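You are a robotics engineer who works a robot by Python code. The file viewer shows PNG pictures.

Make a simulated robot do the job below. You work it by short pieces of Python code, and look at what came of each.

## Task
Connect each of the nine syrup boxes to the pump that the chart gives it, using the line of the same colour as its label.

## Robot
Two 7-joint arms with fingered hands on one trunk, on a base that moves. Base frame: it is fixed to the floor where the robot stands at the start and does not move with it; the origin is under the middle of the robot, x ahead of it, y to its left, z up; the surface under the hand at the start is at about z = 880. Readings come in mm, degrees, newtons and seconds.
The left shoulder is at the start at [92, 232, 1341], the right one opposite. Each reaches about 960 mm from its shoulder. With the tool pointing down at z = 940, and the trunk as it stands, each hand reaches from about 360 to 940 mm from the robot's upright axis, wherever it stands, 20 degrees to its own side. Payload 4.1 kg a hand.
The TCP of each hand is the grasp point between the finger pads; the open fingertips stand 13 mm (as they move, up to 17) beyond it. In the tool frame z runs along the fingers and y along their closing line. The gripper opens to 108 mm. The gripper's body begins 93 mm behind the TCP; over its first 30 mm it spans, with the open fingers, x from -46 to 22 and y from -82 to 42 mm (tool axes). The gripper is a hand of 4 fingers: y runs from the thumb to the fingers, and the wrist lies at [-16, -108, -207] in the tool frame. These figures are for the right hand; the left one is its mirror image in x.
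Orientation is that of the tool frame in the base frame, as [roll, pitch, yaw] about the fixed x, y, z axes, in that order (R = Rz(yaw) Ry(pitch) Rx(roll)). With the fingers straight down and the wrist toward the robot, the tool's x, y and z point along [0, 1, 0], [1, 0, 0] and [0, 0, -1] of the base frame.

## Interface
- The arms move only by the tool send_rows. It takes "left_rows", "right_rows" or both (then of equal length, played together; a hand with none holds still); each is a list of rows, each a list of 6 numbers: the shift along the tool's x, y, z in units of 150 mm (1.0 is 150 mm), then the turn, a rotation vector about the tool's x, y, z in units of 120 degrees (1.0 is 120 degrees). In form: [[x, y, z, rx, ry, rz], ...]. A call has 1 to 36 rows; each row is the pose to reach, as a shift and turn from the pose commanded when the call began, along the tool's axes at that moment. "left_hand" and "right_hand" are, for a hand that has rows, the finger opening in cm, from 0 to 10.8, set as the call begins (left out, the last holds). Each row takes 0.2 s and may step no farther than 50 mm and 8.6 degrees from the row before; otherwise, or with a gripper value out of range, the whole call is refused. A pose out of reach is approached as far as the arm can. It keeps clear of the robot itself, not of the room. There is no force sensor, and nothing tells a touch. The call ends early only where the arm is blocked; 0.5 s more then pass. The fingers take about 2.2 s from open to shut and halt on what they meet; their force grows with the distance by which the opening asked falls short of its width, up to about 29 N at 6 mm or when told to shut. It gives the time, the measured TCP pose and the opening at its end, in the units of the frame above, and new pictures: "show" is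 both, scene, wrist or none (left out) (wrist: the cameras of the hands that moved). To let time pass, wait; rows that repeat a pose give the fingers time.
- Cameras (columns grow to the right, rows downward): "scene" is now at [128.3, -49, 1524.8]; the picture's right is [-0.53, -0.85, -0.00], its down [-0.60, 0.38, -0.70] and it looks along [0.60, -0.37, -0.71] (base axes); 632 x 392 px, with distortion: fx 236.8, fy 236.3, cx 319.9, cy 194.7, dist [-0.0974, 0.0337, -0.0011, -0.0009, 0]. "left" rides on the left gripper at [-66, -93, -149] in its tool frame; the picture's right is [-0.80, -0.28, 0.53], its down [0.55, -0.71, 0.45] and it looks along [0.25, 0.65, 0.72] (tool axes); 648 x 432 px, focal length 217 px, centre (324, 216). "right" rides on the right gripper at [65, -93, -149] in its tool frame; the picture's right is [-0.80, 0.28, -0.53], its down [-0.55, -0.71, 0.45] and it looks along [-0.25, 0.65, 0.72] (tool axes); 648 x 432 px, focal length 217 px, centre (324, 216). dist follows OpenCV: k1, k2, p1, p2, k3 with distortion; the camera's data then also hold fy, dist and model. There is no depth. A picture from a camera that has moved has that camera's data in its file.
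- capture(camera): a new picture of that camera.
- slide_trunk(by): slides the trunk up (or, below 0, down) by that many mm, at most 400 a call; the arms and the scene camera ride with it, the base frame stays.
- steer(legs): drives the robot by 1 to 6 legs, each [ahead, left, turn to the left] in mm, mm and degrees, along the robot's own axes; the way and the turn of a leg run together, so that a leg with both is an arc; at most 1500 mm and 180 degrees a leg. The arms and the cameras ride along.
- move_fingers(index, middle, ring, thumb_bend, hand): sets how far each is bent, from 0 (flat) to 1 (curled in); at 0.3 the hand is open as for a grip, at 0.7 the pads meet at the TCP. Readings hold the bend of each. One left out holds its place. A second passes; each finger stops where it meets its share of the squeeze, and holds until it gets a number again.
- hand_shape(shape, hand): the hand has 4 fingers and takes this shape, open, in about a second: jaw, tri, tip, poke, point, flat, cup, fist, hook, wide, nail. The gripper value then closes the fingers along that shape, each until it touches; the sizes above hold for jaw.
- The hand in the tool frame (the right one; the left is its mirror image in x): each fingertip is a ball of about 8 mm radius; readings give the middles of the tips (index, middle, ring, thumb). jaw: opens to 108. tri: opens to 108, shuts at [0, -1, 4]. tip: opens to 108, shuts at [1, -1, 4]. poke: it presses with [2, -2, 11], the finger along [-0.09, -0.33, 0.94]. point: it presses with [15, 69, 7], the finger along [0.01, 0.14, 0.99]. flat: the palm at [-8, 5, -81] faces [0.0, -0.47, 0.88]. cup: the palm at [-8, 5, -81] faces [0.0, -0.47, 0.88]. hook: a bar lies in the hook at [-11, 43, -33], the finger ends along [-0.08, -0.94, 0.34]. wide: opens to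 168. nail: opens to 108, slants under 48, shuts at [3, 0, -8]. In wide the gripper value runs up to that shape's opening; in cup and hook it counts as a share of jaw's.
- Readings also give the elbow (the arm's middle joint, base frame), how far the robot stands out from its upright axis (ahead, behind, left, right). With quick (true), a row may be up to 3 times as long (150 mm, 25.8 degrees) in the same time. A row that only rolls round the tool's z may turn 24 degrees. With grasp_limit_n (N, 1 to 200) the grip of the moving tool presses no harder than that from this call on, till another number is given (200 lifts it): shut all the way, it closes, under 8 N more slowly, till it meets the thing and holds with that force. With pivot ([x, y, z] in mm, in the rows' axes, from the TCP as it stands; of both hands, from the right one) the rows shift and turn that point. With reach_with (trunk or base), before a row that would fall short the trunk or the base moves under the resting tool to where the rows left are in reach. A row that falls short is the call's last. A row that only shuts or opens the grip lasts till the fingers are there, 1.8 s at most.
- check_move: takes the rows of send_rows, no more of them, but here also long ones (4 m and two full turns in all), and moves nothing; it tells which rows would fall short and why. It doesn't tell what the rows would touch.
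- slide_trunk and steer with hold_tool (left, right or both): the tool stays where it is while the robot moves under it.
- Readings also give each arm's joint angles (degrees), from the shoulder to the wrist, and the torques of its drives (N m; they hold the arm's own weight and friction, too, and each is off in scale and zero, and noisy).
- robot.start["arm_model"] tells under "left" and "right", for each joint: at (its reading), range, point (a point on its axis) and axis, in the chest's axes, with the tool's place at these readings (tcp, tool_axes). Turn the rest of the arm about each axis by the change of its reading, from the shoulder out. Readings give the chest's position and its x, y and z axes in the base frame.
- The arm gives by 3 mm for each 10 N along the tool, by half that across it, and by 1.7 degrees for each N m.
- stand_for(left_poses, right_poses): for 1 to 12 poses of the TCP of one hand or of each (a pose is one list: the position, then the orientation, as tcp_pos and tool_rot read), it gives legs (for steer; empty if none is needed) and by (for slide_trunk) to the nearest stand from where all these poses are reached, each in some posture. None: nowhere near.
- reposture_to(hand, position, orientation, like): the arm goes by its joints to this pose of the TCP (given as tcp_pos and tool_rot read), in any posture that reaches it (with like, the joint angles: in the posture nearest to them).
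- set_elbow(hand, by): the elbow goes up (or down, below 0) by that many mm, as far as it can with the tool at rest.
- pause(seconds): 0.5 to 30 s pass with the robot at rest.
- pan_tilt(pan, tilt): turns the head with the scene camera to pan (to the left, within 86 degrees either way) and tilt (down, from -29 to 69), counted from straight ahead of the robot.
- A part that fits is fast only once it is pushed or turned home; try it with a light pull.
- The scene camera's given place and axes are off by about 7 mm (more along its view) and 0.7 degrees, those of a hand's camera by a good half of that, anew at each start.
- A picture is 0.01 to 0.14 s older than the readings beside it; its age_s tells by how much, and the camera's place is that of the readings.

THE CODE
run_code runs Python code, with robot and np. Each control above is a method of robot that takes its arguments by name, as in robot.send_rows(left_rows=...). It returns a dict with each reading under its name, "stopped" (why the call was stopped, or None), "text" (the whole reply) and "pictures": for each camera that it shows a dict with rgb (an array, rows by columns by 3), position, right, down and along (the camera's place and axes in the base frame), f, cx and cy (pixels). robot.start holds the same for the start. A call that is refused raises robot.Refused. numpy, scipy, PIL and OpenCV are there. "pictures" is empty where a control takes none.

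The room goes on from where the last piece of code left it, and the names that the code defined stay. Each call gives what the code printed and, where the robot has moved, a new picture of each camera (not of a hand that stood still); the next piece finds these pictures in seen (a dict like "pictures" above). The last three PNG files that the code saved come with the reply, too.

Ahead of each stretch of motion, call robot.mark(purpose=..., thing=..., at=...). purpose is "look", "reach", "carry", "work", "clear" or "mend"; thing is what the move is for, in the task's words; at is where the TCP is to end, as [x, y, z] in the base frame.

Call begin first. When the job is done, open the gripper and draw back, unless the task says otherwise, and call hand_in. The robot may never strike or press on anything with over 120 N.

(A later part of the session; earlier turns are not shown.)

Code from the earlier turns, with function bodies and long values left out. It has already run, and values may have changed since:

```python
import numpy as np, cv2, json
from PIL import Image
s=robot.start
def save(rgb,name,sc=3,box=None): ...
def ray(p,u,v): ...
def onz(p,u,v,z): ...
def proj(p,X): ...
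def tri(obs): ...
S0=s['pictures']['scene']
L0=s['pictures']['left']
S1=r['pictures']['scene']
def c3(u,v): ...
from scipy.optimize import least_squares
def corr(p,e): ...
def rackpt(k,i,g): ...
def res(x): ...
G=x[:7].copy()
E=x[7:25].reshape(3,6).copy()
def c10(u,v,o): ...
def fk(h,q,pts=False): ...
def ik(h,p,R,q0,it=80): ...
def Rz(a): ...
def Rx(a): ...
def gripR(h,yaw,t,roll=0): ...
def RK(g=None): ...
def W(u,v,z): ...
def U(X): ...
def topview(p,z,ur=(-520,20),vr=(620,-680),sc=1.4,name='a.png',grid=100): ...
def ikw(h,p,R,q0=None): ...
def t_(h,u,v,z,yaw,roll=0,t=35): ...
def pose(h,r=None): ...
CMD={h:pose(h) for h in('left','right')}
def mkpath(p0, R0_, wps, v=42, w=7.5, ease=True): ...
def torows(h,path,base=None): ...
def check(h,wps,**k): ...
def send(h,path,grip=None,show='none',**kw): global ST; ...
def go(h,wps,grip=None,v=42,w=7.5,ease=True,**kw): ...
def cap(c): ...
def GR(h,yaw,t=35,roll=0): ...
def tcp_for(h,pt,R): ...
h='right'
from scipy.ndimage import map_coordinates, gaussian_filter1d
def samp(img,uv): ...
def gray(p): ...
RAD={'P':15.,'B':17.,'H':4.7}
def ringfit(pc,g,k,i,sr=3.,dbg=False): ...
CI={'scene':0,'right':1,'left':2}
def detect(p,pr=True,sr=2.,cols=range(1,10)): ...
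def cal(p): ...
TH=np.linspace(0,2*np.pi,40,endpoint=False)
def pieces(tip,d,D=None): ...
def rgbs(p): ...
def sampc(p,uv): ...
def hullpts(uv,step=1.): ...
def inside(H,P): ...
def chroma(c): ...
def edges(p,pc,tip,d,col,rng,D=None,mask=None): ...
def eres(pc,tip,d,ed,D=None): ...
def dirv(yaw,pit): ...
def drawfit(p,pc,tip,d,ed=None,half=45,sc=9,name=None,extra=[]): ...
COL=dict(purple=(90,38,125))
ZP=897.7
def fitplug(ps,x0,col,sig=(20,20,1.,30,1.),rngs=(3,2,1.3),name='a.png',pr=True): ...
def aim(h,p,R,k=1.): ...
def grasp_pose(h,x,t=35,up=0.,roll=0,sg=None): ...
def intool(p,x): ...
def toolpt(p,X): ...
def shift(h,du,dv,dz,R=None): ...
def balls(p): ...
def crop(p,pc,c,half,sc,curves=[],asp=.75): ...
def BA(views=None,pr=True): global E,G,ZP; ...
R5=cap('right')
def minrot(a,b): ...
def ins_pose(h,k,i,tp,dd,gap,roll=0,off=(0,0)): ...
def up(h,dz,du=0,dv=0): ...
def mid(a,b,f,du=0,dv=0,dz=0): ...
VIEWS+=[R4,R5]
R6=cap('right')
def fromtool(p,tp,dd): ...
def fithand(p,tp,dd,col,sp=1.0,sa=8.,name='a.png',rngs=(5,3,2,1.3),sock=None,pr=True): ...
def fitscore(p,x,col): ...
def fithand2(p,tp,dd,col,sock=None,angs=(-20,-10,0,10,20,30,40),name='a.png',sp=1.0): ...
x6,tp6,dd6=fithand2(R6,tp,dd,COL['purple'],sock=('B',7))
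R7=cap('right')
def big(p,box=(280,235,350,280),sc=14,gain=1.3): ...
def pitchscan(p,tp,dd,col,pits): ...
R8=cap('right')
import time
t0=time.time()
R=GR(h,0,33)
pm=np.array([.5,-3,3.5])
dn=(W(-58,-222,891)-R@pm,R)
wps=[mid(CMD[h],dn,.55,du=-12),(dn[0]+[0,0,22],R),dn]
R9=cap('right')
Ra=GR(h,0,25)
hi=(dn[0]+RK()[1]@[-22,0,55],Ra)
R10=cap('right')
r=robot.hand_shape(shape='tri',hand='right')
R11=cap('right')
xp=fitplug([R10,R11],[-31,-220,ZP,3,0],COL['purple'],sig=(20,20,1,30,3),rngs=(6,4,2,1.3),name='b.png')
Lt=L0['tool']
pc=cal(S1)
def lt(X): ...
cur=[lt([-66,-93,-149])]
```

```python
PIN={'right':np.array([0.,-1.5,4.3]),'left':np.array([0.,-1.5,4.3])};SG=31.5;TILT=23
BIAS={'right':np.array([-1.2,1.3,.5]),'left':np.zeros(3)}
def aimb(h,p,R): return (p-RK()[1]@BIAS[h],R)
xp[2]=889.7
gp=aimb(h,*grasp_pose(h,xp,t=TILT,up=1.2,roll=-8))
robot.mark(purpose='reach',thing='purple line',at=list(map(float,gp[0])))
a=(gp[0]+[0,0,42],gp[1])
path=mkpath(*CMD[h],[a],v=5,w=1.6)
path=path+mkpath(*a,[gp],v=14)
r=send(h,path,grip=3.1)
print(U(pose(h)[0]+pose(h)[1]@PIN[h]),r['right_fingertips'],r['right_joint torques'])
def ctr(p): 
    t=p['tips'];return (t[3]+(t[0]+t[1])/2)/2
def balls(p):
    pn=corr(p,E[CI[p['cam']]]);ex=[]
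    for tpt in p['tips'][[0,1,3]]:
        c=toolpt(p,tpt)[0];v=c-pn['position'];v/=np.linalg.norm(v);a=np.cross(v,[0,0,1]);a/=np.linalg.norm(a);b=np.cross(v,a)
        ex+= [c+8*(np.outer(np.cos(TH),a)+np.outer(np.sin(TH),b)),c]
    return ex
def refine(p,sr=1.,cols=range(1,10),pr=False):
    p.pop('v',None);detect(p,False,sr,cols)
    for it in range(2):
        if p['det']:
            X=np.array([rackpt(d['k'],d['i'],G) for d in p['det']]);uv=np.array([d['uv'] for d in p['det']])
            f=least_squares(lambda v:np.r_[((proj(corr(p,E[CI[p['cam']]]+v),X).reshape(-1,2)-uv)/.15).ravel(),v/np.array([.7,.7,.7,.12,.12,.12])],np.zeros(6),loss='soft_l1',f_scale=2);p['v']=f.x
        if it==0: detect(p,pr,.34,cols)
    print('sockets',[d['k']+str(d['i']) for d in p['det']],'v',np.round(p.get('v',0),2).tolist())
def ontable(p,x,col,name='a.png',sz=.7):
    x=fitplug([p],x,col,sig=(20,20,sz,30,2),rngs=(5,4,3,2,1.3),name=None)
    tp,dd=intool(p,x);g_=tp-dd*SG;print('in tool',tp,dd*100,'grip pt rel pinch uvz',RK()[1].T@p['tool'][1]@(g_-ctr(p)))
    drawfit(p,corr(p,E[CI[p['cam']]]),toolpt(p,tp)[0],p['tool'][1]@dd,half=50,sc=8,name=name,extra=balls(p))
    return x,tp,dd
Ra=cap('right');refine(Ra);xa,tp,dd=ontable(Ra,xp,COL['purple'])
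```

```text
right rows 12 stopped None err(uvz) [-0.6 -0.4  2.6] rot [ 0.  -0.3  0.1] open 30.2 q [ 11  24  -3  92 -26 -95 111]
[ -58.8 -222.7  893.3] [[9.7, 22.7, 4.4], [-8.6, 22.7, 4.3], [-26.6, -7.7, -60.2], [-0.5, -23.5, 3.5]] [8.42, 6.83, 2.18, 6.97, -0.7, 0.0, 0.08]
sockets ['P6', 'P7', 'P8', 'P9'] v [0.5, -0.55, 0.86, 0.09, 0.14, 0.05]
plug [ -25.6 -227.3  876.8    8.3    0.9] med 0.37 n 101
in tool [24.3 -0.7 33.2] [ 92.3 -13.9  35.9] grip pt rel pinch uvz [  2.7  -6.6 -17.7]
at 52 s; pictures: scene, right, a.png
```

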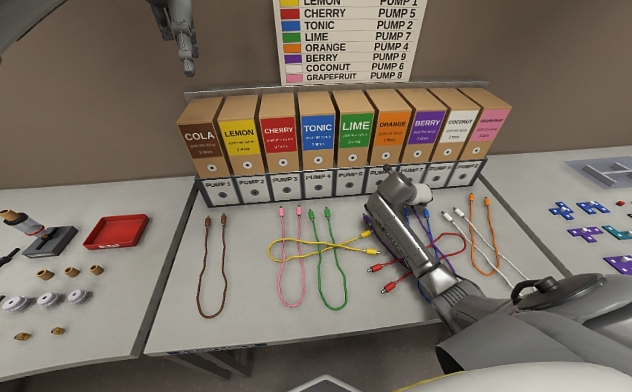

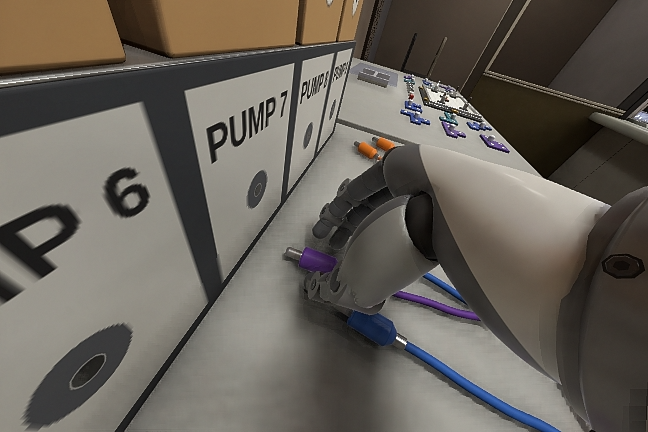

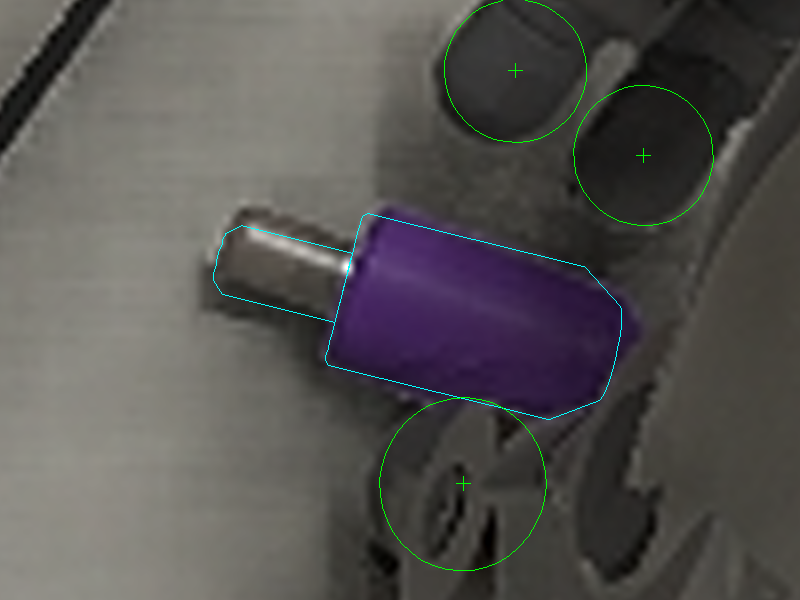

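```python
def chroma(c): return (c+1)/(np.maximum(c,0).sum(-1,keepdims=True)+3)
GRAY=chroma(np.array([170,167,155.]))
def edges(p,pc,tip,d,col,rng,D=None,mask=None):
    uvs=[proj(pc,X) for X in pieces(tip,d,D)];hp=[hullpts(u) for u in uvs];out=[]
    for k,(P,N,H) in enumerate(hp):
        ss=np.arange(-rng-1.5,rng+1.51,.125);pr=np.maximum(sampc(p,P[:,None]+N[:,None]*ss[None,:,None]),0)
        gr=gaussian_filter1d(pr,4,axis=1,order=1)*8;gm=np.linalg.norm(gr,axis=2)/(pr.mean(2).mean(1,keepdims=True)+25)*125
        gm[:,:12]=0;gm[:,-12:]=0
        idx=np.arange(len(ss));cin=pr[:,np.clip(idx-12,0,None)];cout=pr[:,np.clip(idx+12,0,len(ss)-1)]
        if k==0:
            if col is None: wgt=(cin.mean(2)>cout.mean(2)+8)*1.
            else:
                u=chroma(np.array(col,float))-GRAY;a=lambda c:((chroma(c)-GRAY)@u)/(u@u)
                wgt=(a(cin)>.55)&(a(cout)<.45)
            gm=gm*wgt
        gm=gm*np.exp(-.5*(ss/(rng*.9))**2)
        j=gm.argmax(1);st=gm.max(1);ii=np.arange(len(j))
        ok=(st>(9 if k==0 else 15))&(gm[ii,j-1]>0)&(gm[ii,np.minimum(j+1,len(ss)-1)]>0)
        ok&=inside(hp[1-k][2],P)<-1.2 if k==1 else inside(hp[1][2],P)<-.5
        ok&=(P[:,0]>3)&(P[:,1]>3)&(P[:,0]<p['rgb'].shape[1]-4)&(P[:,1]<p['rgb'].shape[0]-4)
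        e=P+N*ss[j][:,None]
        out.append((e[ok],N[ok]))
    return out
def rob(r_): return np.sign(r_)*np.sqrt(np.log1p(r_**2))
def fitplug(ps,x0,col,sig=(20,20,1.,30,1.),rngs=(5,3,2,1.3),name='a.png',pr=True):
    x0=np.array(x0,float);x=x0.copy()
    for rng in rngs:
        ed=[edges(p,cal(p),W(*x[:3]),dirv(*x[3:5]),col,rng) for p in ps];pcs=[cal(p) for p in ps];sc=max(.5,rng*.3)
        f=least_squares(lambda x:np.r_[rob(np.concatenate([eres(pc,W(*x[:3]),dirv(*x[3:5]),e) for pc,e in zip(pcs,ed)])/sc),(x-x0)/np.array(sig)],x);x=f.x
    if pr:print('plug',x,'med',round(np.median(abs(f.fun))*.5,2),'n',len(f.fun)-5)
    if name:Image.fromarray(np.hstack([drawfit(p,cal(p),W(*x[:3]),dirv(*x[3:5]),e,half=36) for p,e in zip(ps,ed)])).save(name)
    return x
xa,tp,dd=ontable(Ra,xp,COL['purple'])
```

```text
plug [ -27.4 -221.6  888.5    3.     3.1] med 0.22 n 106
in tool [27.5 -4.7 21.1] [94.  -4.3 33.8] grip pt rel pinch uvz [ 0.6  2.  -7.2]
at 52 s; pictures: a.png
```

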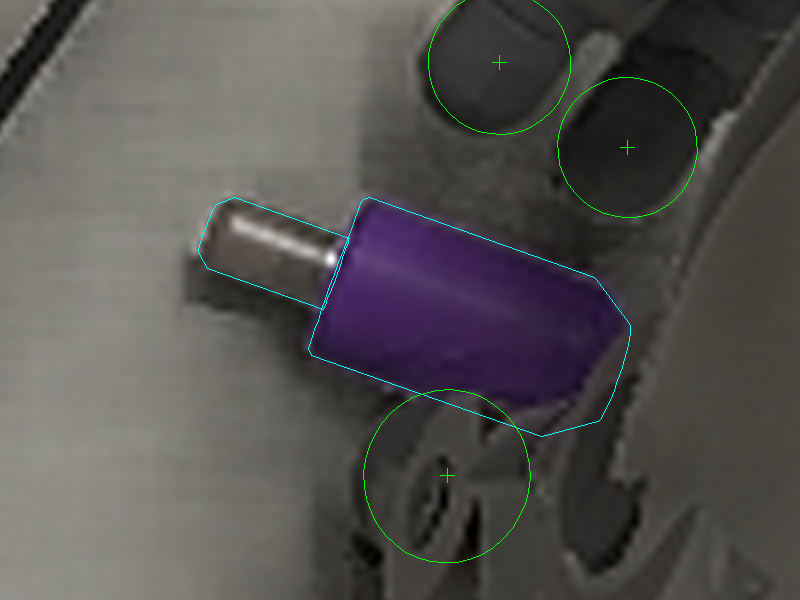

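```python
q=shift(h,.5,1.5,-3)
r=send(h,[q,q,q,q],grip=0)
print(U(pose(h)[0]+pose(h)[1]@PIN[h]),r['right_fingertips'],r['right_joint torques'])
Rb=cap('right');refine(Rb);xb,tp,dd=ontable(Rb,xp,COL['purple'],sz=.3)
```

```text
right rows 4 stopped None err(uvz) [-1.5  1.1  5. ] rot [ 0.1 -0.5  0. ] open 11.7 q [ 11  24  -3  92 -26 -95 111]
[ -59.2 -219.7  892.7] [[10.6, 10.9, 4.8], [-9.4, 11.1, 4.5], [-26.6, -7.7, -60.2], [0.0, -18.3, 2.8]] [5.69, 6.44, 1.7, 5.03, 0.09, -0.41, -0.17]
sockets ['P6', 'P7', 'P8', 'P9'] v [-0.38, -0.2, 1.02, -0.05, 0.01, 0.04]
plug [ -28.3 -216.4  889.6    4.     0.2] med 0.25 n 73
in tool [27.3 -5.7 18.1] [92.  -6.8 38.6] grip pt rel pinch uvz [-0.9 -0.5 -2.8]
at 56 s; pictures: scene, right, a.png
```

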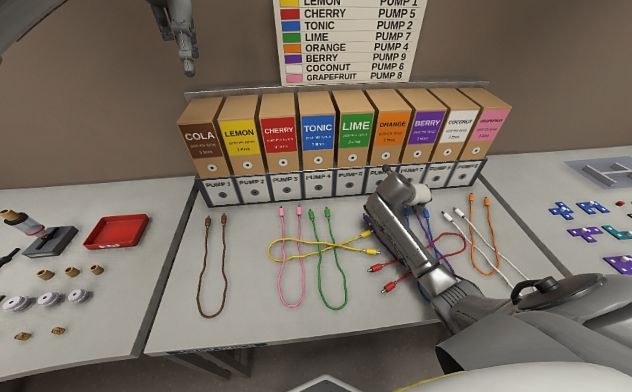

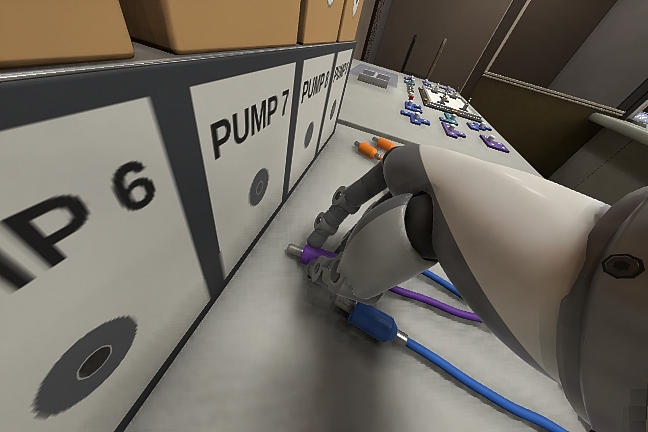

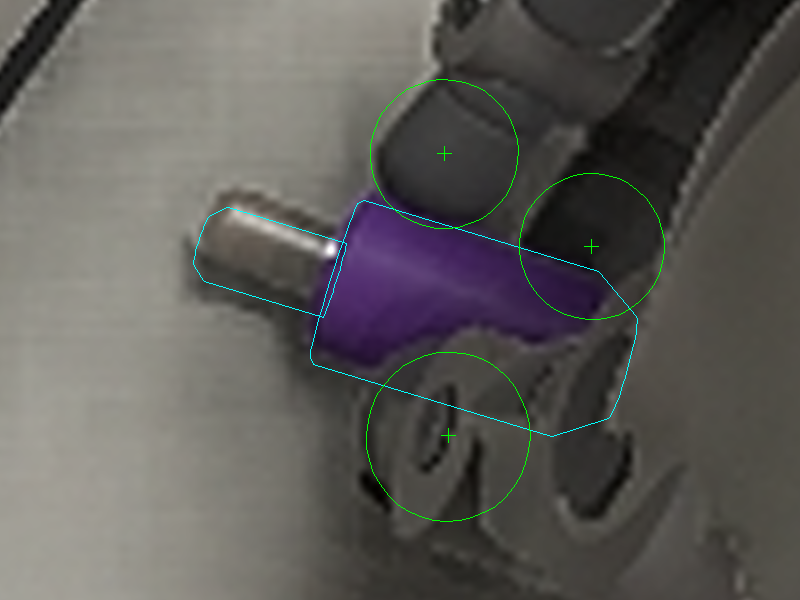

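```python
def ins_pose(h,k,i,tp,dd,gap,roll=0,off=(0,0)):
    R=GR(h,0,TILT,roll);n=RK()[1][:,0];R=minrot(R@dd,n)@R
    return rackpt(k,i,G)-n*gap+RK()[1]@np.array([0,off[0],off[1]])-R@tp,R
tp=np.array([27.5,-4.5,18.]);dd=np.array([.92,-.03,.39]);dd/=np.linalg.norm(dd)
pre=aimb(h,*ins_pose(h,'B',7,tp,dd,16,roll=25))
wps=[up(h,30,-2),mid(CMD[h],pre,.75,du=-12,dz=15),pre]
check(h,wps,v=25)
robot.mark(purpose='carry',thing='purple line to the BERRY box',at=list(map(float,pre[0])))
r=go(h,wps,v=25);print(r['right_fingertips'])
Rc1=cap('right');refine(Rc1,1.5);time.sleep(1)
Rc2=cap('right');Rc2['det']=Rc1['det'];Rc2['v']=Rc1['v']
Image.fromarray(np.hstack([big(Rc1),big(Rc2)])).save('a.png')
```

```text
9 every row is in reach
right fingertips at the last pose, as now bent (base frame): [[584.0, -581.0, 1062.0], [563.0, -571.0, 1054.0], [519.0, -572.0, 1118.0], [579.0, -559.0, 1070.0]]
right rows 9 stopped None err(uvz) [-2.6  0.3  3.1] rot [ 0.  -0.3  0. ] open 0.0 q [  39   14   40  100  -23 -116   73]
[[9.6, 7.3, 5.6], [-10.6, -10.3, -3.2], [-26.7, -4.7, -70.4], [3.2, 1.6, -1.3]]
sockets ['P6', 'P7', 'P8', 'P9', 'B6', 'B7', 'B8', 'B9'] v [0.54, 1.12, -0.27, 0.06, 0.01, -0.08]
at 63 s; pictures: scene, right, a.png
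```

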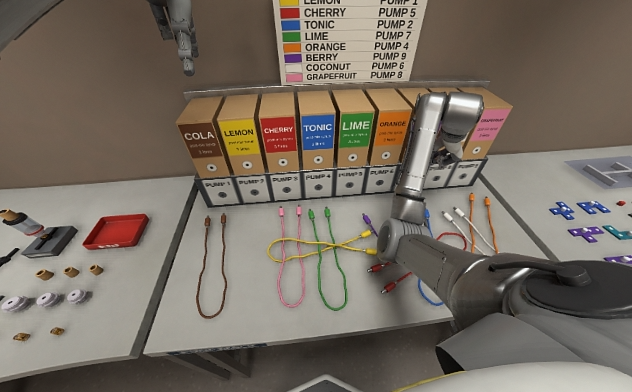

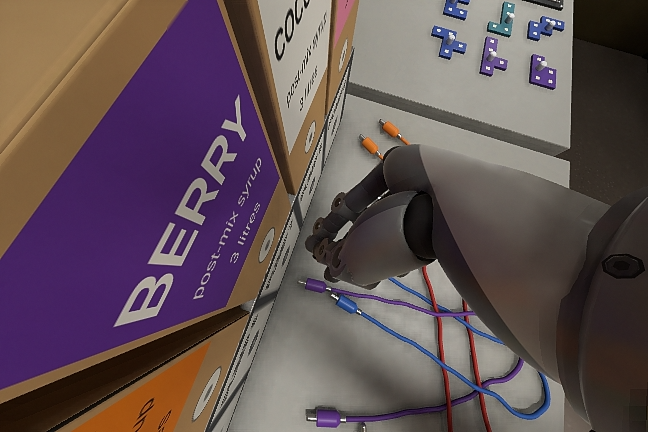

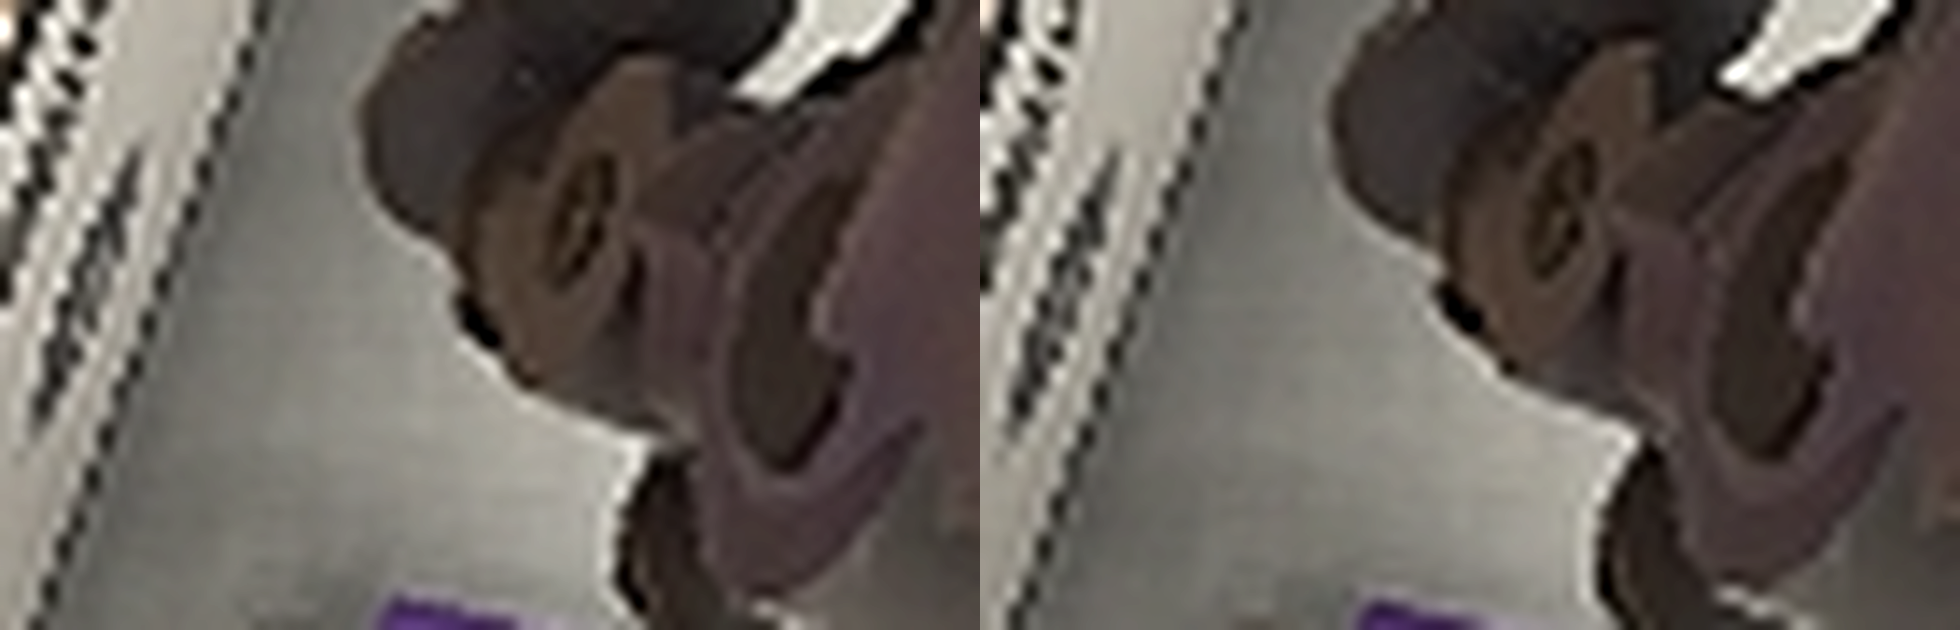

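```python
for dz in (0,90):
    CH=np.array(s['chest position'])+[0,0,dz];print('trunk',dz)
    for n,a in dict(Pl=(-52,249,891,0,0,40),Ru=(-295,-25,891,98,0,40),Or=(-95,-520,891,-25,0,40),P2=(-20,336,941,0,30,32),P2b=(-20,336,941,0,15,32),B3=(-20,224,1061,0,0,32),B3b=(-20,224,1061,0,15,32),B4=(-20,112,1061,0,0,32),B7=(-20,-224,1061,0,0,32),B9=(-20,-448,1061,0,0,32)).items(): print(' ',n,t_('right',*a))
CH=np.array(s['chest position'])
def ringfast(pc,g,k,i,sr=4):
    c=rackpt(k,i,G);Rr=RK()[1];ev,ez=Rr[:,1],Rr[:,2];H,Wd=g.shape
    if (c-pc['position'])@pc['along']<20: return None
    uv0=proj(pc,c)
    if not(6<uv0[0]<Wd-6 and 6<uv0[1]<H-6): return None
    th=np.linspace(0,2*np.pi,48,endpoint=False);D=np.outer(np.cos(th),ev)+np.outer(np.sin(th),ez);pol=1 if k=='P' else -1
    a=proj(pc,c+D*RAD[k]);T=np.roll(a,-1,0)-np.roll(a,1,0);N=np.stack([T[:,1],-T[:,0]],1);N/=np.linalg.norm(N,axis=1)[:,None];N*=np.sign(((a-uv0)*N).sum(1))[:,None]
    if np.linalg.norm(a-a.mean(0),axis=1).min()<2.2: return None
    sh=np.stack(np.meshgrid(np.arange(-sr,sr+1.),np.arange(-sr,sr+1.)),-1).reshape(-1,2)
    sc=np.clip(pol*(samp(g,(a+N*1.1)[None,::2]+sh[:,None])-samp(g,(a-N*1.1)[None,::2]+sh[:,None])),-50,50).mean(1)
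    if sc.max()<14: return None
    x=np.r_[sh[sc.argmax()],0.];ss=np.arange(-2,2.01,.1)
    for it in range(2):
        b=a+x[:2];pr=samp(g,b[:,None]+N[:,None]*ss[None,:,None])
        d=gaussian_filter1d(pr,4,axis=1,order=1)*pol*10;j=d.argmax(1);st=d.max(1)
        ok=(st>.45*np.percentile(st,70))&(j>1)&(j<len(ss)-2)&(b[:,0]>2)&(b[:,0]<Wd-3)&(b[:,1]>2)&(b[:,1]<H-3)
        if ok.sum()<22: return None
        A=np.c_[N,np.ones(48)][ok];y=ss[j][ok];w=np.ones(len(y))
        for _ in range(6):
            z=np.linalg.solve(A.T@(A*w[:,None])+np.diag([0,0,2.]),A.T@(y*w));w=1/(1+((A@z-y)/.25)**2)
        x[:2]+=z[:2]
    n=int((abs(A@z-y)<.5).sum())
    if n<26: return None
    return dict(k=k,i=i,uv=uv0+x[:2],n=n)
def gn(fun,x0,step,it=4):
    x=np.array(x0,float)
    for _ in range(it):
        r0,m=fun(x);J=np.stack([(fun(x+np.eye(len(x))[k]*step)[0]-r0)/step for k in range(len(x))],1)
        dx=np.zeros(len(x))
        for _ in range(6):
            rr=r0+J@dx;w=np.where(m,1/(1+rr**2),1.);Hs=J.T@(J*w[:,None]);dx=-np.linalg.solve(Hs,J.T@(r0*w))
        x+=dx
        if abs(dx).max()<.02:break
    return x,np.linalg.inv(Hs),rr
def refine(p,pr=True):
    p.pop('v',None);g=gray(p);det={}
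    for sr in (4,1):
        pc=cal(p)
        det=[d for d in(ringfast(pc,g,k,i,sr) for k in 'PB' for i in range(1,10) if (k,i) not in DONE) if d];p['det']=det
        if not det: break
        X=np.array([rackpt(d['k'],d['i'],G) for d in det]);uv=np.array([d['uv'] for d in det]);m=np.r_[np.ones(2*len(det)),np.zeros(6)]>0
        sg=np.array([.8,.8,.8,.12,.12,.12])
        v,C,rr=gn(lambda v:(np.r_[((proj(corr(p,E[CI[p['cam']]]+v),X).reshape(-1,2)-uv)/(.8 if sr>1 else .25)).ravel(),v/sg],m),p.get('v',np.zeros(6)),.01,2);p['v']=v
    if pr:print('sockets',' '.join(d['k']+str(d['i']) for d in p['det']),'v',np.round(p.get('v',0),2).tolist())
DONE=set()
def ctr(p): return p['tips'][[0,3]].mean(0)
def balls(p):
    pn=corr(p,E[CI[p['cam']]]);ex=[]
    for tpt in p['tips'][[0,3]]:
        c=toolpt(p,tpt)[0];v=c-pn['position'];v/=np.linalg.norm(v);a=np.cross(v,[0,0,1]);a/=np.linalg.norm(a);b=np.cross(v,a)
        ex+= [c+8*(np.outer(np.cos(TH),a)+np.outer(np.sin(TH),b))]
    return ex
def ddof(al,be):
    al,be=np.radians([al,be]);return np.array([np.cos(al)*np.cos(be),np.sin(be),np.sin(al)*np.cos(be)])
def hs2tool(h,y):
    # y = alpha, beta, s of the pinch, axis y at the pinch, axis height over the pinch point
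    d=ddof(y[0],y[1]);upv=np.array([np.sin(np.radians(y[0])),0,-np.cos(np.radians(y[0]))])
    tp=np.array([0,y[3],4.])+upv*y[4]+d*y[2];m=np.array([1 if h=='right' else -1,1,1]);return tp*m,d*m
def tool2hs(h,tp,dd):
    m=np.array([1 if h=='right' else -1,1,1]);tp=tp*m;d=dd*m;al=np.arctan2(d[2],d[0]);be=np.arcsin(d[1])
    fw=np.array([np.cos(al),0,np.sin(al)]);upv=np.array([np.sin(al),0,-np.cos(al)]);e=tp-[0,0,4.];s_=(e@fw)/np.cos(be)
    return np.array([np.degrees(al),np.degrees(be),s_,e[1]-s_*d[1],e@upv])
def toolcam(p):
    pn=corr(p,E[CI[p['cam']]]);t,R=p['tool'];q={k:pn[k] for k in('f','cx','cy')}
    q['position']=R.T@(pn['position']-t)
    for k in('right','down','along'):q[k]=R.T@pn[k]
    return q
def fiths(p,y0,col,sig=(6,4,1.5,1.,.8),rngs=(4,2.2,1.3),ystart=None):
    h=p['cam'];pc=toolcam(p);y0=np.array(y0,float);y=y0.copy() if ystart is None else np.array(ystart,float);sig=np.array(sig,float)
    for rng in rngs:
        ed=edges(p,pc,*hs2tool(h,y),col,rng);n=sum(len(e[0]) for e in ed);m=np.arange(n+5)<n;sc=max(.45,.3*rng)
        y,C,rr=gn(lambda y:(np.r_[eres(pc,*hs2tool(h,y),ed)/sc,(y-y0)/sig],m),y,.02,3)
    p['ed']=ed;p['y']=y;p['sd']=np.sqrt(np.diag(C));p['score']=np.exp(-.5*(rr[:n]*sc/.35)**2).sum()-.5*(rr[n:]**2).sum()
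    return y
def fitbest(p,y0,col,sig=(8,5,1.5,1.,.8),das=(0,-7,7)):
    best=None
    for da in das:
        y=fiths(p,y0,col,sig,ystart=np.array(y0)+[da,0,0,0,0])
        if best is None or p['score']>best[0]:best=(p['score'],y,p['ed'],p['sd'])
    p['score'],p['y'],p['ed'],p['sd']=best;return p['y']
for p,y0 in((R5,[39,-5,28,-4,0]),(R6,[35,-5,28,-3.5,0]),(R7,[25,-7,28,-3.5,0]),(R8,[20,-7,28,-3.5,0])):
    p.pop('c',None);p.pop('g',None)
    t0=time.time();refine(p);t1=time.time();y=fitbest(p,y0,COL['purple']);print(y,p['sd'],round(p['score']),round(t1-t0,2),round(time.time()-t1,2))
```

```text
trunk 0
  Pl [ 34 -17 -13  54 -57 -93 148] e0 m6
  Ru [-28  47  -8 132  46 -38  43] e0 m12
  Or [ 27  17  63  67 -49 -52  99] e0 m40
  P2 [ 44 -20  -3  61 -33 -91 145] e0 m3
  P2b [ 50 -20  -4  47 -41 -94 148] e0 m3
  B3 [  49  -20    4   66  -61 -105  120] e0 m3
  B3b [  48  -21    8   76  -52 -104  120] e0 m2
  B4 [  41  -16    8   82  -63 -101  106] e0 m7
  B7 [ 41  -2  44  98 -50 -82  69] e0 m21
  B9 [ 38  23  55  82 -30 -76  59] e0 m39
trunk 90
  Pl [ 36 -16 -17  36 -52 -85 163] e0 m7
  Ru [-24  46 -19 118  45 -25  39] e0 m26
  Or [ 23  19  60  50 -56 -42 117] e0 m42
  P2 [ 42 -18  -5  49 -32 -78 153] e0 m5
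  P2b [ 51 -18 -11  31 -34 -83 159] e0 m5
  B3 [ 43 -18  -1  60 -57 -99 130] e0 m5
  B3b [ 40 -18   1  71 -47 -98 129] e0 m5
  B4 [ 34 -14   3  77 -58 -96 116] e0 m9
  B7 [ 29   0  35  92 -44 -78  82] e0 m23
  B9 [ 29  21  50  76 -26 -67  69] e0 m44
sockets P6 P7 P8 P9 v [0.65, -0.16, -0.29, 0.05, 0.1, 0.06]
[38.7 -4.1 31.4 -4.4  0.5] [1.  0.6 0.3 0.4 0.6] 71 0.09 0.34
sockets P6 P7 B6 B7 B8 B9 v [-0.56, 0.72, -0.17, -0.03, -0.09, -0.05]
[31.2 -6.5 27.8 -3.1  0.3] [0.5 0.4 0.2 0.3 0.6] 67 0.1 0.59
sockets P6 P7 B6 B7 B8 B9 v [-0.61, 0.72, -0.15, -0.01, -0.09, -0.05]
[17.4 -9.4 27.7 -3.1  0.2] [1.8 1.  0.1 0.4 0.6] 62 0.17 0.33
sockets P6 P7 B6 B7 B8 B9 v [-0.65, 0.77, -0.13, -0.01, -0.09, -0.05]
[17.7 -8.3 27.7 -2.9  0.2] [1.5 0.9 0.1 0.3 0.6] 69 0.11 0.33
at 63 s; pictures: none, as the robot has not moved
```

```python
COL.update(blue=(40,95,175),red=(175,35,30),green=(45,125,45),yellow=(205,175,25),pink=(205,115,150),orange=(205,110,25),brown=(105,58,35),white=None)
ZT=889.7
def init2(p,tip,rear):
    a=U(onz(cal(p),*tip,ZT));b=U(onz(cal(p),*rear,ZT));return np.r_[a,np.degrees(np.arctan2(a[1]-b[1],a[0]-b[0])),0]
refine(Rc2)
xp=fitplug([Rc2],init2(Rc2,(299.5,281.5),(332,290)),COL['purple'],sig=(20,20,.3,30,1),name='a.png')
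xb=fitplug([Rc2],init2(Rc2,(332,296),(361,311)),COL['blue'],sig=(20,20,.3,30,1),name=None)
topview(cal(Rc2),ZT,ur=(-460,20),vr=(0,-560),sc=1.8,name='b.png');
```

```text
sockets B6 B7 B8 v [0.65, 0.57, -0.32, -0.04, 0.02, -0.08]
plug [ -23.6 -196.2  889.7    3.7   -0.1] med 0.15 n 70
plug [ -79.  -191.1  889.7   -8.7    0.4] med 0.23 n 70
at 63 s; pictures: a.png, b.png
```

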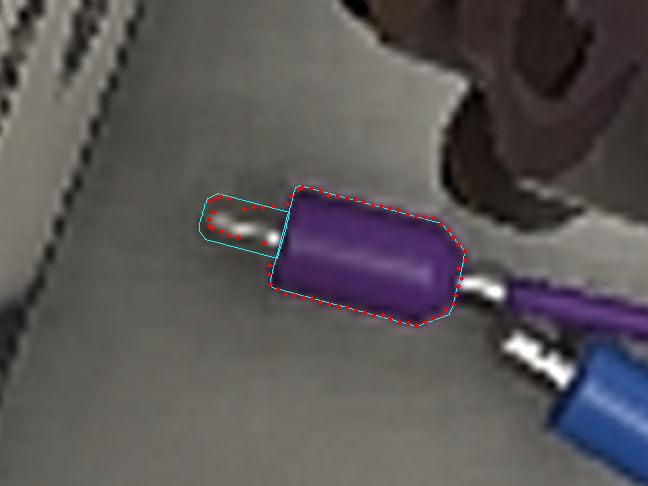

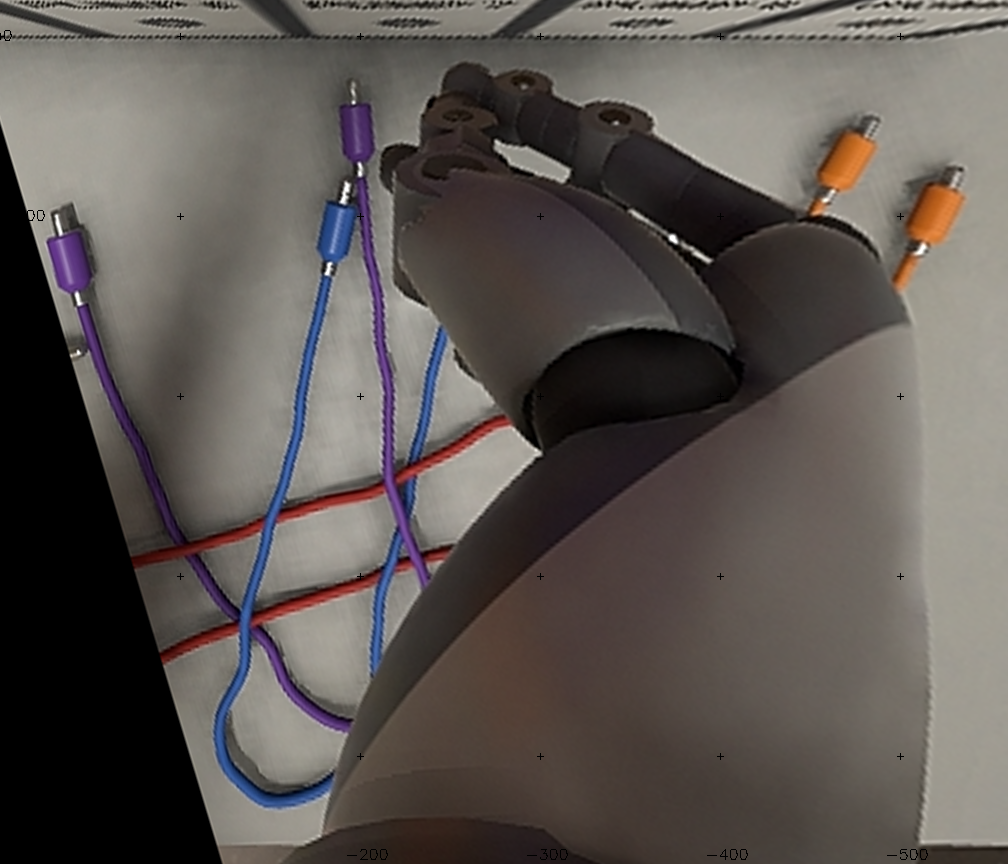

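```python
PIN={'right':np.array([0.,-1.5,4.]),'left':np.array([0.,-1.5,4.])};SG=35.;TP=40
BIAS['right']=np.array([-1.3,1.1,.9])
gp=aimb(h,*grasp_pose(h,xp,t=TP,up=.6))
hi=(gp[0]+RK()[1]@[-15,0,75],gp[1])
robot.mark(purpose='mend',thing='purple line',at=list(map(float,hi[0])))
r=go(h,[mid(CMD[h],hi,.4,du=-18),hi],grip=4,v=30)
r=robot.hand_shape(shape='tip',hand='right');ST=r
robot.mark(purpose='reach',thing='purple line',at=list(map(float,gp[0])))
a=(gp[0]+[0,0,35],gp[1])
r=send(h,mkpath(*CMD[h],[a],v=7)+mkpath(*a,[gp],v=14),grip=3.2)
def status(h): print('pinch',U(pose(h)[0]+pose(h)[1]@PIN[h]),ST[h+'_fingertips'],ST[h+'_joint torques'],'t',ST['time_s'])
status(h)
Ra=cap('right');refine(Ra);xa,tp,dd=ontable(Ra,xp,COL['purple'],sz=.3)
```

```text
right rows 6 stopped None err(uvz) [-1.4 -0.   2.2] rot [ 0.  -0.3 -0.2] open 38.8 q [ 12   1  21 109 -36 -78  91]
right rows 13 stopped None err(uvz) [-1.7  0.5  1.6] rot [ 0.1 -0.3 -0.2] open 31.0 q [  5  11   9  98 -32 -74 111]
pinch [ -58.9 -199.1  891.1] [[0.4, 23.4, 5.1], [-9.0, -3.5, -51.3], [-27.8, -8.5, -60.2], [-0.9, -23.5, 3.4]] [7.37, 6.33, 0.74, 8.67, -0.99, 0.53, 0.11] t 70.2
sockets P6 P7 P8 P9 v [0.28, -0.19, -0.79, 0.06, 0.03, 0.02]
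plug [ -22.3 -195.7  889.4    6.7    2.1] med 0.18 n 125
in tool [26.9 -2.5 29.9] [78.5 -5.5 61.8] grip pt rel pinch uvz [ 2.3  0.7 -3.3]
at 71 s; pictures: scene, right, a.png
```

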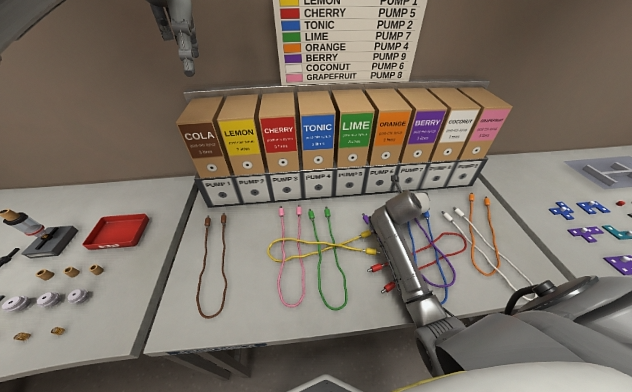

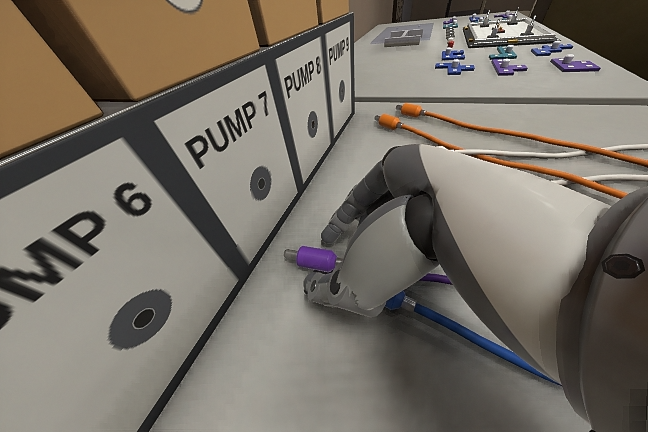

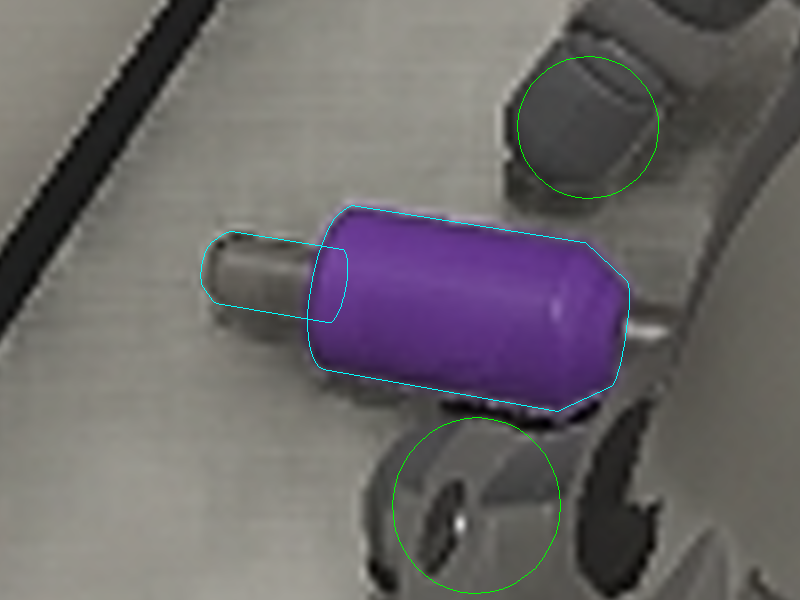

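```python
q=shift(h,2.3,1,-1.5)
r=send(h,[q,q,q,q],grip=0);status(h)
Rb=cap('right');refine(Rb);xb,tp,dd=ontable(Rb,xp,COL['purple'],sz=.3)
y0=tool2hs(h,tp,dd);print(y0)
y=fitbest(Rb,y0,COL['purple'],sig=(2,5,2,1.5,.6),das=(0,));print(y,Rb['sd'],Rb['score'])
```

```text
right rows 4 stopped None err(uvz) [-0.2  0.3  3.7] rot [ 0.1 -0.4 -0.2] open 10.1 q [  5  11   9  98 -32 -73 111]
pinch [ -55.1 -198.3  891.7] [[1.7, 12.5, 4.2], [-9.0, -4.6, -52.8], [-27.4, -6.9, -60.2], [0.9, -16.4, 2.4]] [6.69, 5.51, 1.05, 7.25, -0.86, 0.31, 0.09] t 74.0
sockets P6 P7 P8 P9 v [-1.26, -0.2, -0.33, -0.01, -0.08, 0.02]
plug [ -22.9 -192.   889.7    9.5    1.1] med 0.1 n 87
in tool [22.1 -5.2 26.1] [ 76.9 -10.3  63.1] grip pt rel pinch uvz [-4.2 -0.6 -4.5]
[39.3 -5.9 31.2 -2.  -3.1]
[39.1 -6.6 31.1 -2.  -2.9] [0.9 0.6 0.2 0.3 0.5] 72.34338115710497
at 75 s; pictures: scene, right, a.png
```

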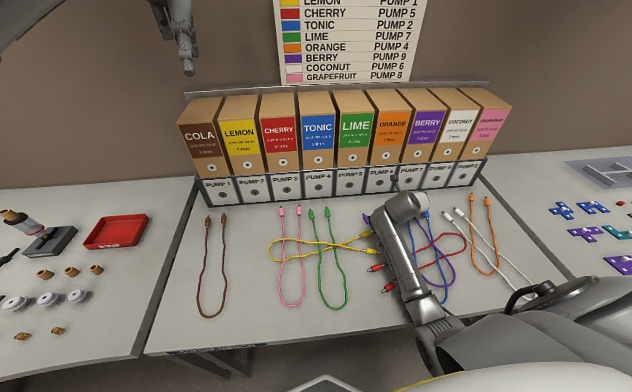

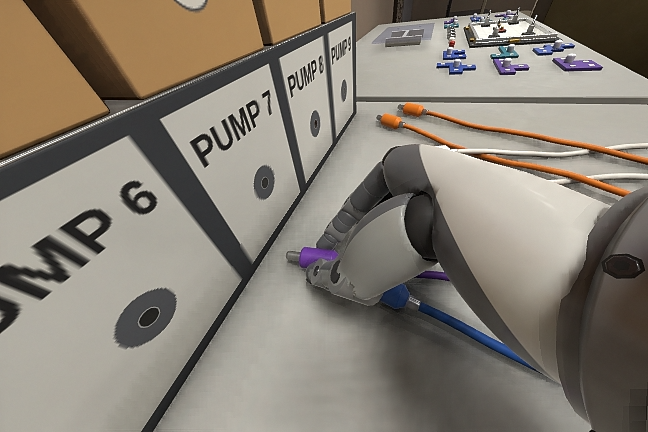

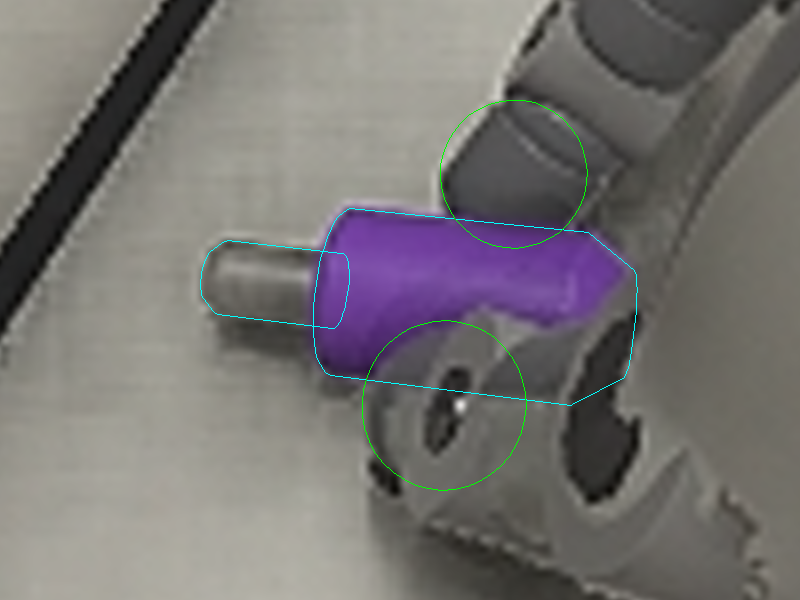

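```python
def picof(r,h):
    p=r['pictures'][h];p['cam']=h;p['tool']=pose(h,r);p['tips']=np.array(r[h+'_fingertips']);p['t']=r['time_s']-p['age_s'];p['cmd']=CMD[h];return p
def truepose(p):
    tc=toolcam(p);pc=cal(p);M=lambda c:np.stack([c['right'],c['down'],c['along']],1)
    R=M(pc)@M(tc).T;return pc['position']-R@tc['position'],R
def want(h,sock,y,gap,roll,tmin=25,pit=0):
    tp,dd=hs2tool(h,y);t=max(y[0]+pit,tmin);R=GR(h,0,t,roll)
    # turn about the hand's up axis so that the plug has no yaw
    d0=hs2tool(h,[t,y[1],0,0,0])[1];R=minrot(R@d0,RK()[1][:,0])@R
    return rackpt(*sock,G)-RK()[1][:,0]*gap-R@tp,R
def tocmd(p,q):
    t,R=truepose(p);c=p['cmd'];return q[0]+c[0]-t,(c[1]@R.T)@q[1]
def tipoff(p,sock):
    t,R=truepose(p);tp,dd=hs2tool(p['cam'],p['y']);d=RK()[1].T@R@dd
    return (t+R@tp-rackpt(*sock,G))@RK()[1],np.degrees([np.arctan2(d[1],d[0]),np.arcsin(d[2])])
def showhs(p,sock=None,half=50,sc=7):
    t,R=truepose(p);tp,dd=hs2tool(p['cam'],p['y']);ex=[];Rr=RK()[1]
    if sock:
        c=rackpt(*sock,G);C=np.outer(np.cos(TH),Rr[:,1])+np.outer(np.sin(TH),Rr[:,2]);ex=[c+C*4.5,c+C*RAD[sock[0]]]
    return drawfit(p,cal(p),t+R@tp,R@dd,p.get('ed'),half=half,sc=sc,extra=ex)
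def report(p,sock): print('t',round(p['t'],1),'y',p['y'],'sd',p['sd'],'score',round(p['score']),'tip off',*tipoff(p,sock))
def steps(a,b,n): 
    return [mid(a,b,(k+1)/n) for k in range(n)]
sock=('B',7);col=COL['purple'];roll=0;PICS=[]
robot.mark(purpose='carry',thing='purple line to the BERRY box',at=list(map(float,want(h,sock,y,-14.5,roll)[0])))
r=go(h,[up(h,28,-2)],v=20,ease=False,show='wrist');p0=picof(r,h);y1=fitbest(p0,y,col,sig=(4,4,3,1.5,1.5),das=(0,));PICS.append(p0);report(p0,sock)
if r[h+'_opening']>7 and p0['score']>35:
    yq=y1-[4,0,0,0,0];pre=aimb(h,*want(h,sock,yq,16,roll))
    r=go(h,[mid(CMD[h],pre,.7,du=-10,dz=15),pre],v=35,show='wrist');p1=picof(r,h);refine(p1)
    y2=fitbest(p1,yq,col,sig=(6,4,2,1,.8),das=(0,-6));PICS.append(p1);report(p1,sock)
    rate=np.clip((y2[0]-y1[0])/(p1['t']-p0['t']-1),-3,0);print('rate',rate)
    if p1['score']>35:
        yq=y2+[rate*2.2,0,0,0,0];q=tocmd(p1,want(h,sock,yq,5,roll))
        r=send(h,steps(CMD[h],q,3),show='wrist');p2=picof(r,h);refine(p2)
        y3=fitbest(p2,yq,col,sig=(2.5,2,1,.6,.5),das=(0,));PICS.append(p2);report(p2,sock)
        rate=np.clip(.5*rate+.5*(y3[0]-y2[0])/(p2['t']-p1['t']),-3,0);print('rate',rate)
        if p2['score']>30 and np.abs(tipoff(p2,sock)[0][1:]).max()<4:
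            yq=y3+[rate*1.7,0,0,0,0];f=lambda g:tocmd(p2,want(h,sock,yq,g,roll))
            robot.mark(purpose='work',thing='purple line into the BERRY box',at=list(map(float,f(-15.5)[0])))
            r=send(h,[f(3),f(1),f(-2),f(-6),f(-10),f(-13.5),f(-15.5)],show='wrist');p3=picof(r,h);DONE.add(sock);refine(p3)
            fitbest(p3,yq,col,sig=(6,4,5,2,2),das=(0,));PICS.append(p3);report(p3,sock);status(h)
ims=[showhs(p,sock) for p in PICS]
while len(ims)<4: ims.append(ims[-1]*0)
Image.fromarray(np.vstack([np.hstack(ims[:2]),np.hstack(ims[2:])])).save('a.png')
```

```text
right rows 2 stopped None err(uvz) [0.5 0.9 2.6] rot [ 0.  -0.3 -0.1] open 8.9 q [  6  12   9 102 -31 -78 109]
t 75.9 y [40.2 -4.  33.4 -0.7 -3.7] sd [1.  0.6 0.3 0.5 0.8] score 72 tip off [ -23.8   29.8 -146.1] [7.6 0.1]
right rows 7 stopped None err(uvz) [1.1 1.8 1.7] rot [ 0.3 -0.  -0.2] open 8.0 q [  22   18   14  108  -30 -104   97]
sockets P6 P7 B6 B7 B8 v [1.13, 0.4, -0.86, -0.12, 0.03, -0.03]
t 78.3 y [41.3 -8.4 36.   0.1 -3.4] sd [1.1 0.7 0.3 0.4 0.6] score 45 tip off [-13.1   3.5  -2. ] [ 4.2 -5.1]
rate 0.0
right rows 3 stopped None err(uvz) [-1.   1.3  2.3] rot [-0.2 -0.2 -0.3] open 0.0 q [ 20  17  13 107 -35 -99 103]
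sockets P7 B7 B8 v [0.13, -0.14, 0.01, -0.03, 0.0, 0.04]
t 80.1 y [41.5 -7.6 35.3 -0.2 -3.5] sd [1.7 1.3 0.6 0.5 0.5] score 10 tip off [-6.4 -1.8  0.5] [-0.9  0.1]
rate 0.0
at 81 s; pictures: scene, right, a.png
```

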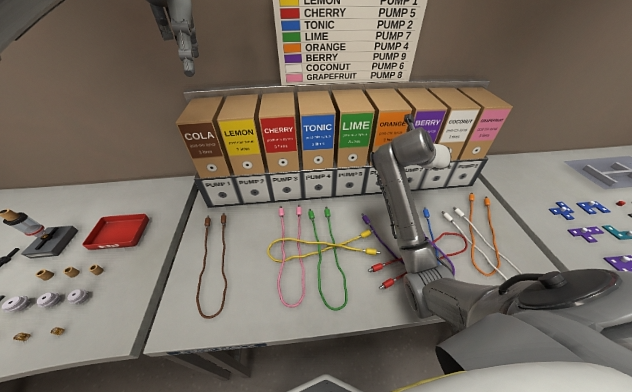

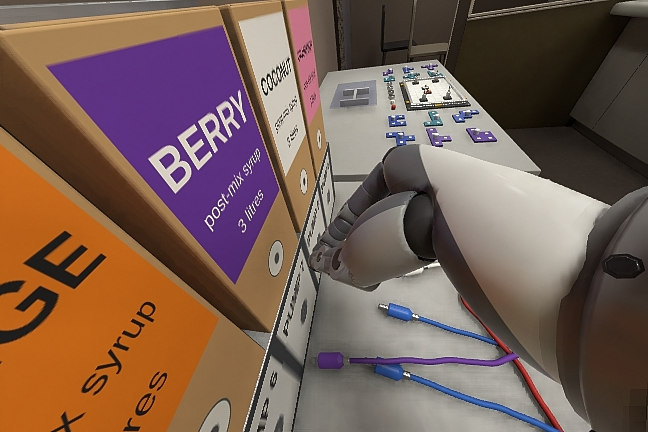

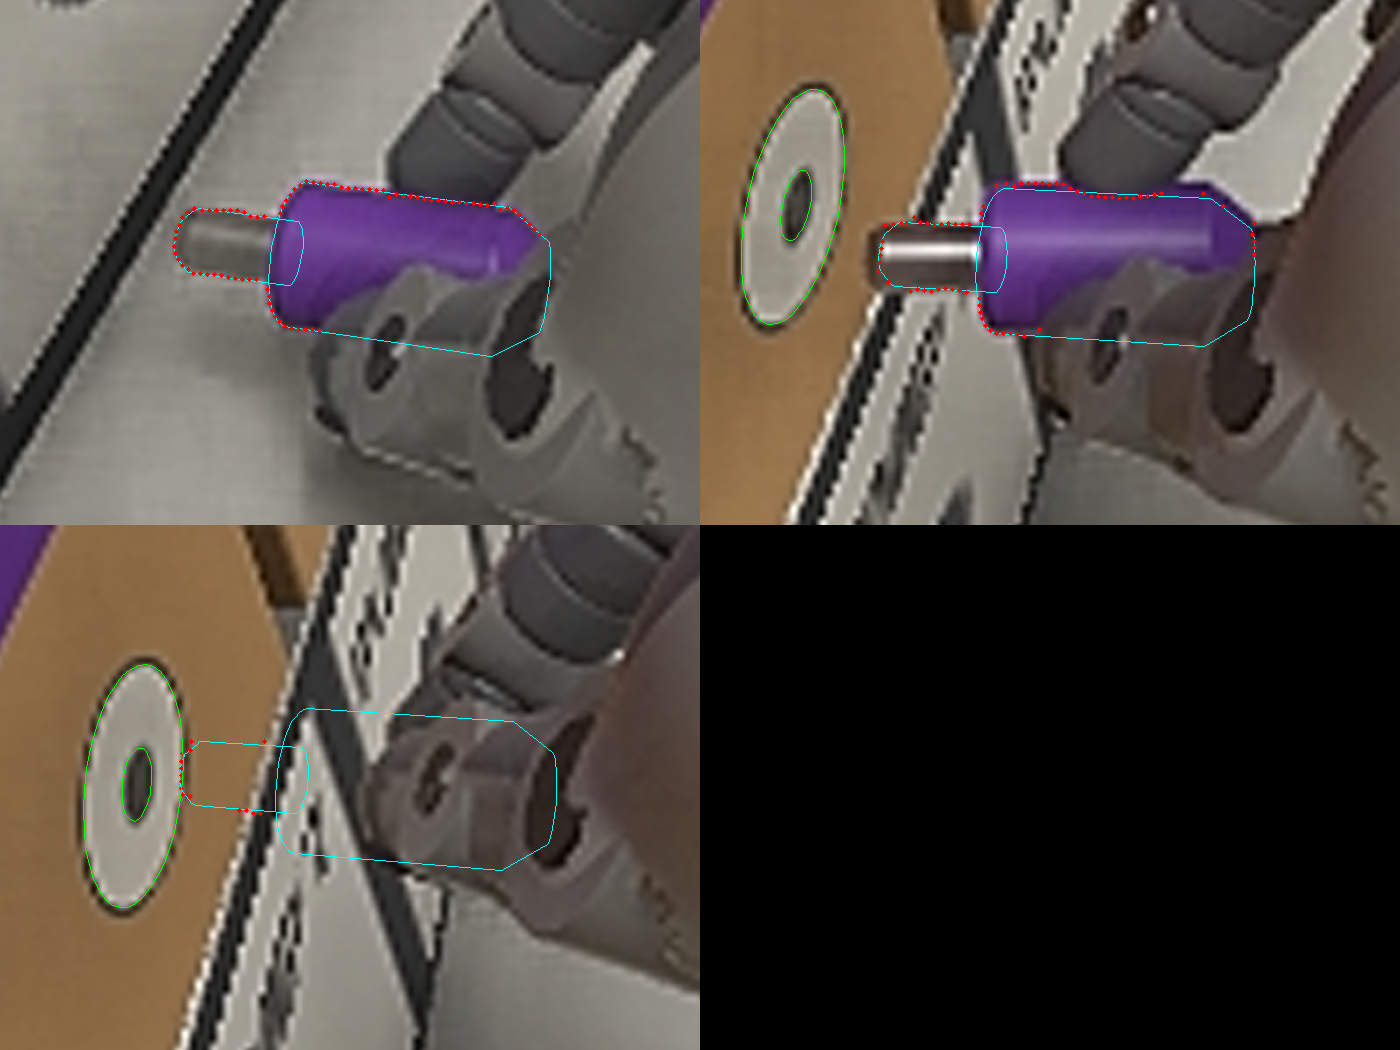

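```python
Rd=cap('right');refine(Rd)
xp=fitplug([Rd],init2(Rd,(309,360),(349,361)),COL['purple'],sig=(20,20,1.5,30,6),name='a.png')
topview(cal(Rd),ZT,ur=(-300,20),vr=(-60,-340),sc=3,name='b.png');
```

```text
sockets P7 B7 B8 v [0.12, -0.16, -0.08, -0.03, -0.0, 0.04]
plug [  -4.  -182.   890.     7.7    2.3] med 0.12 n 80
at 83 s; pictures: a.png, b.png
```

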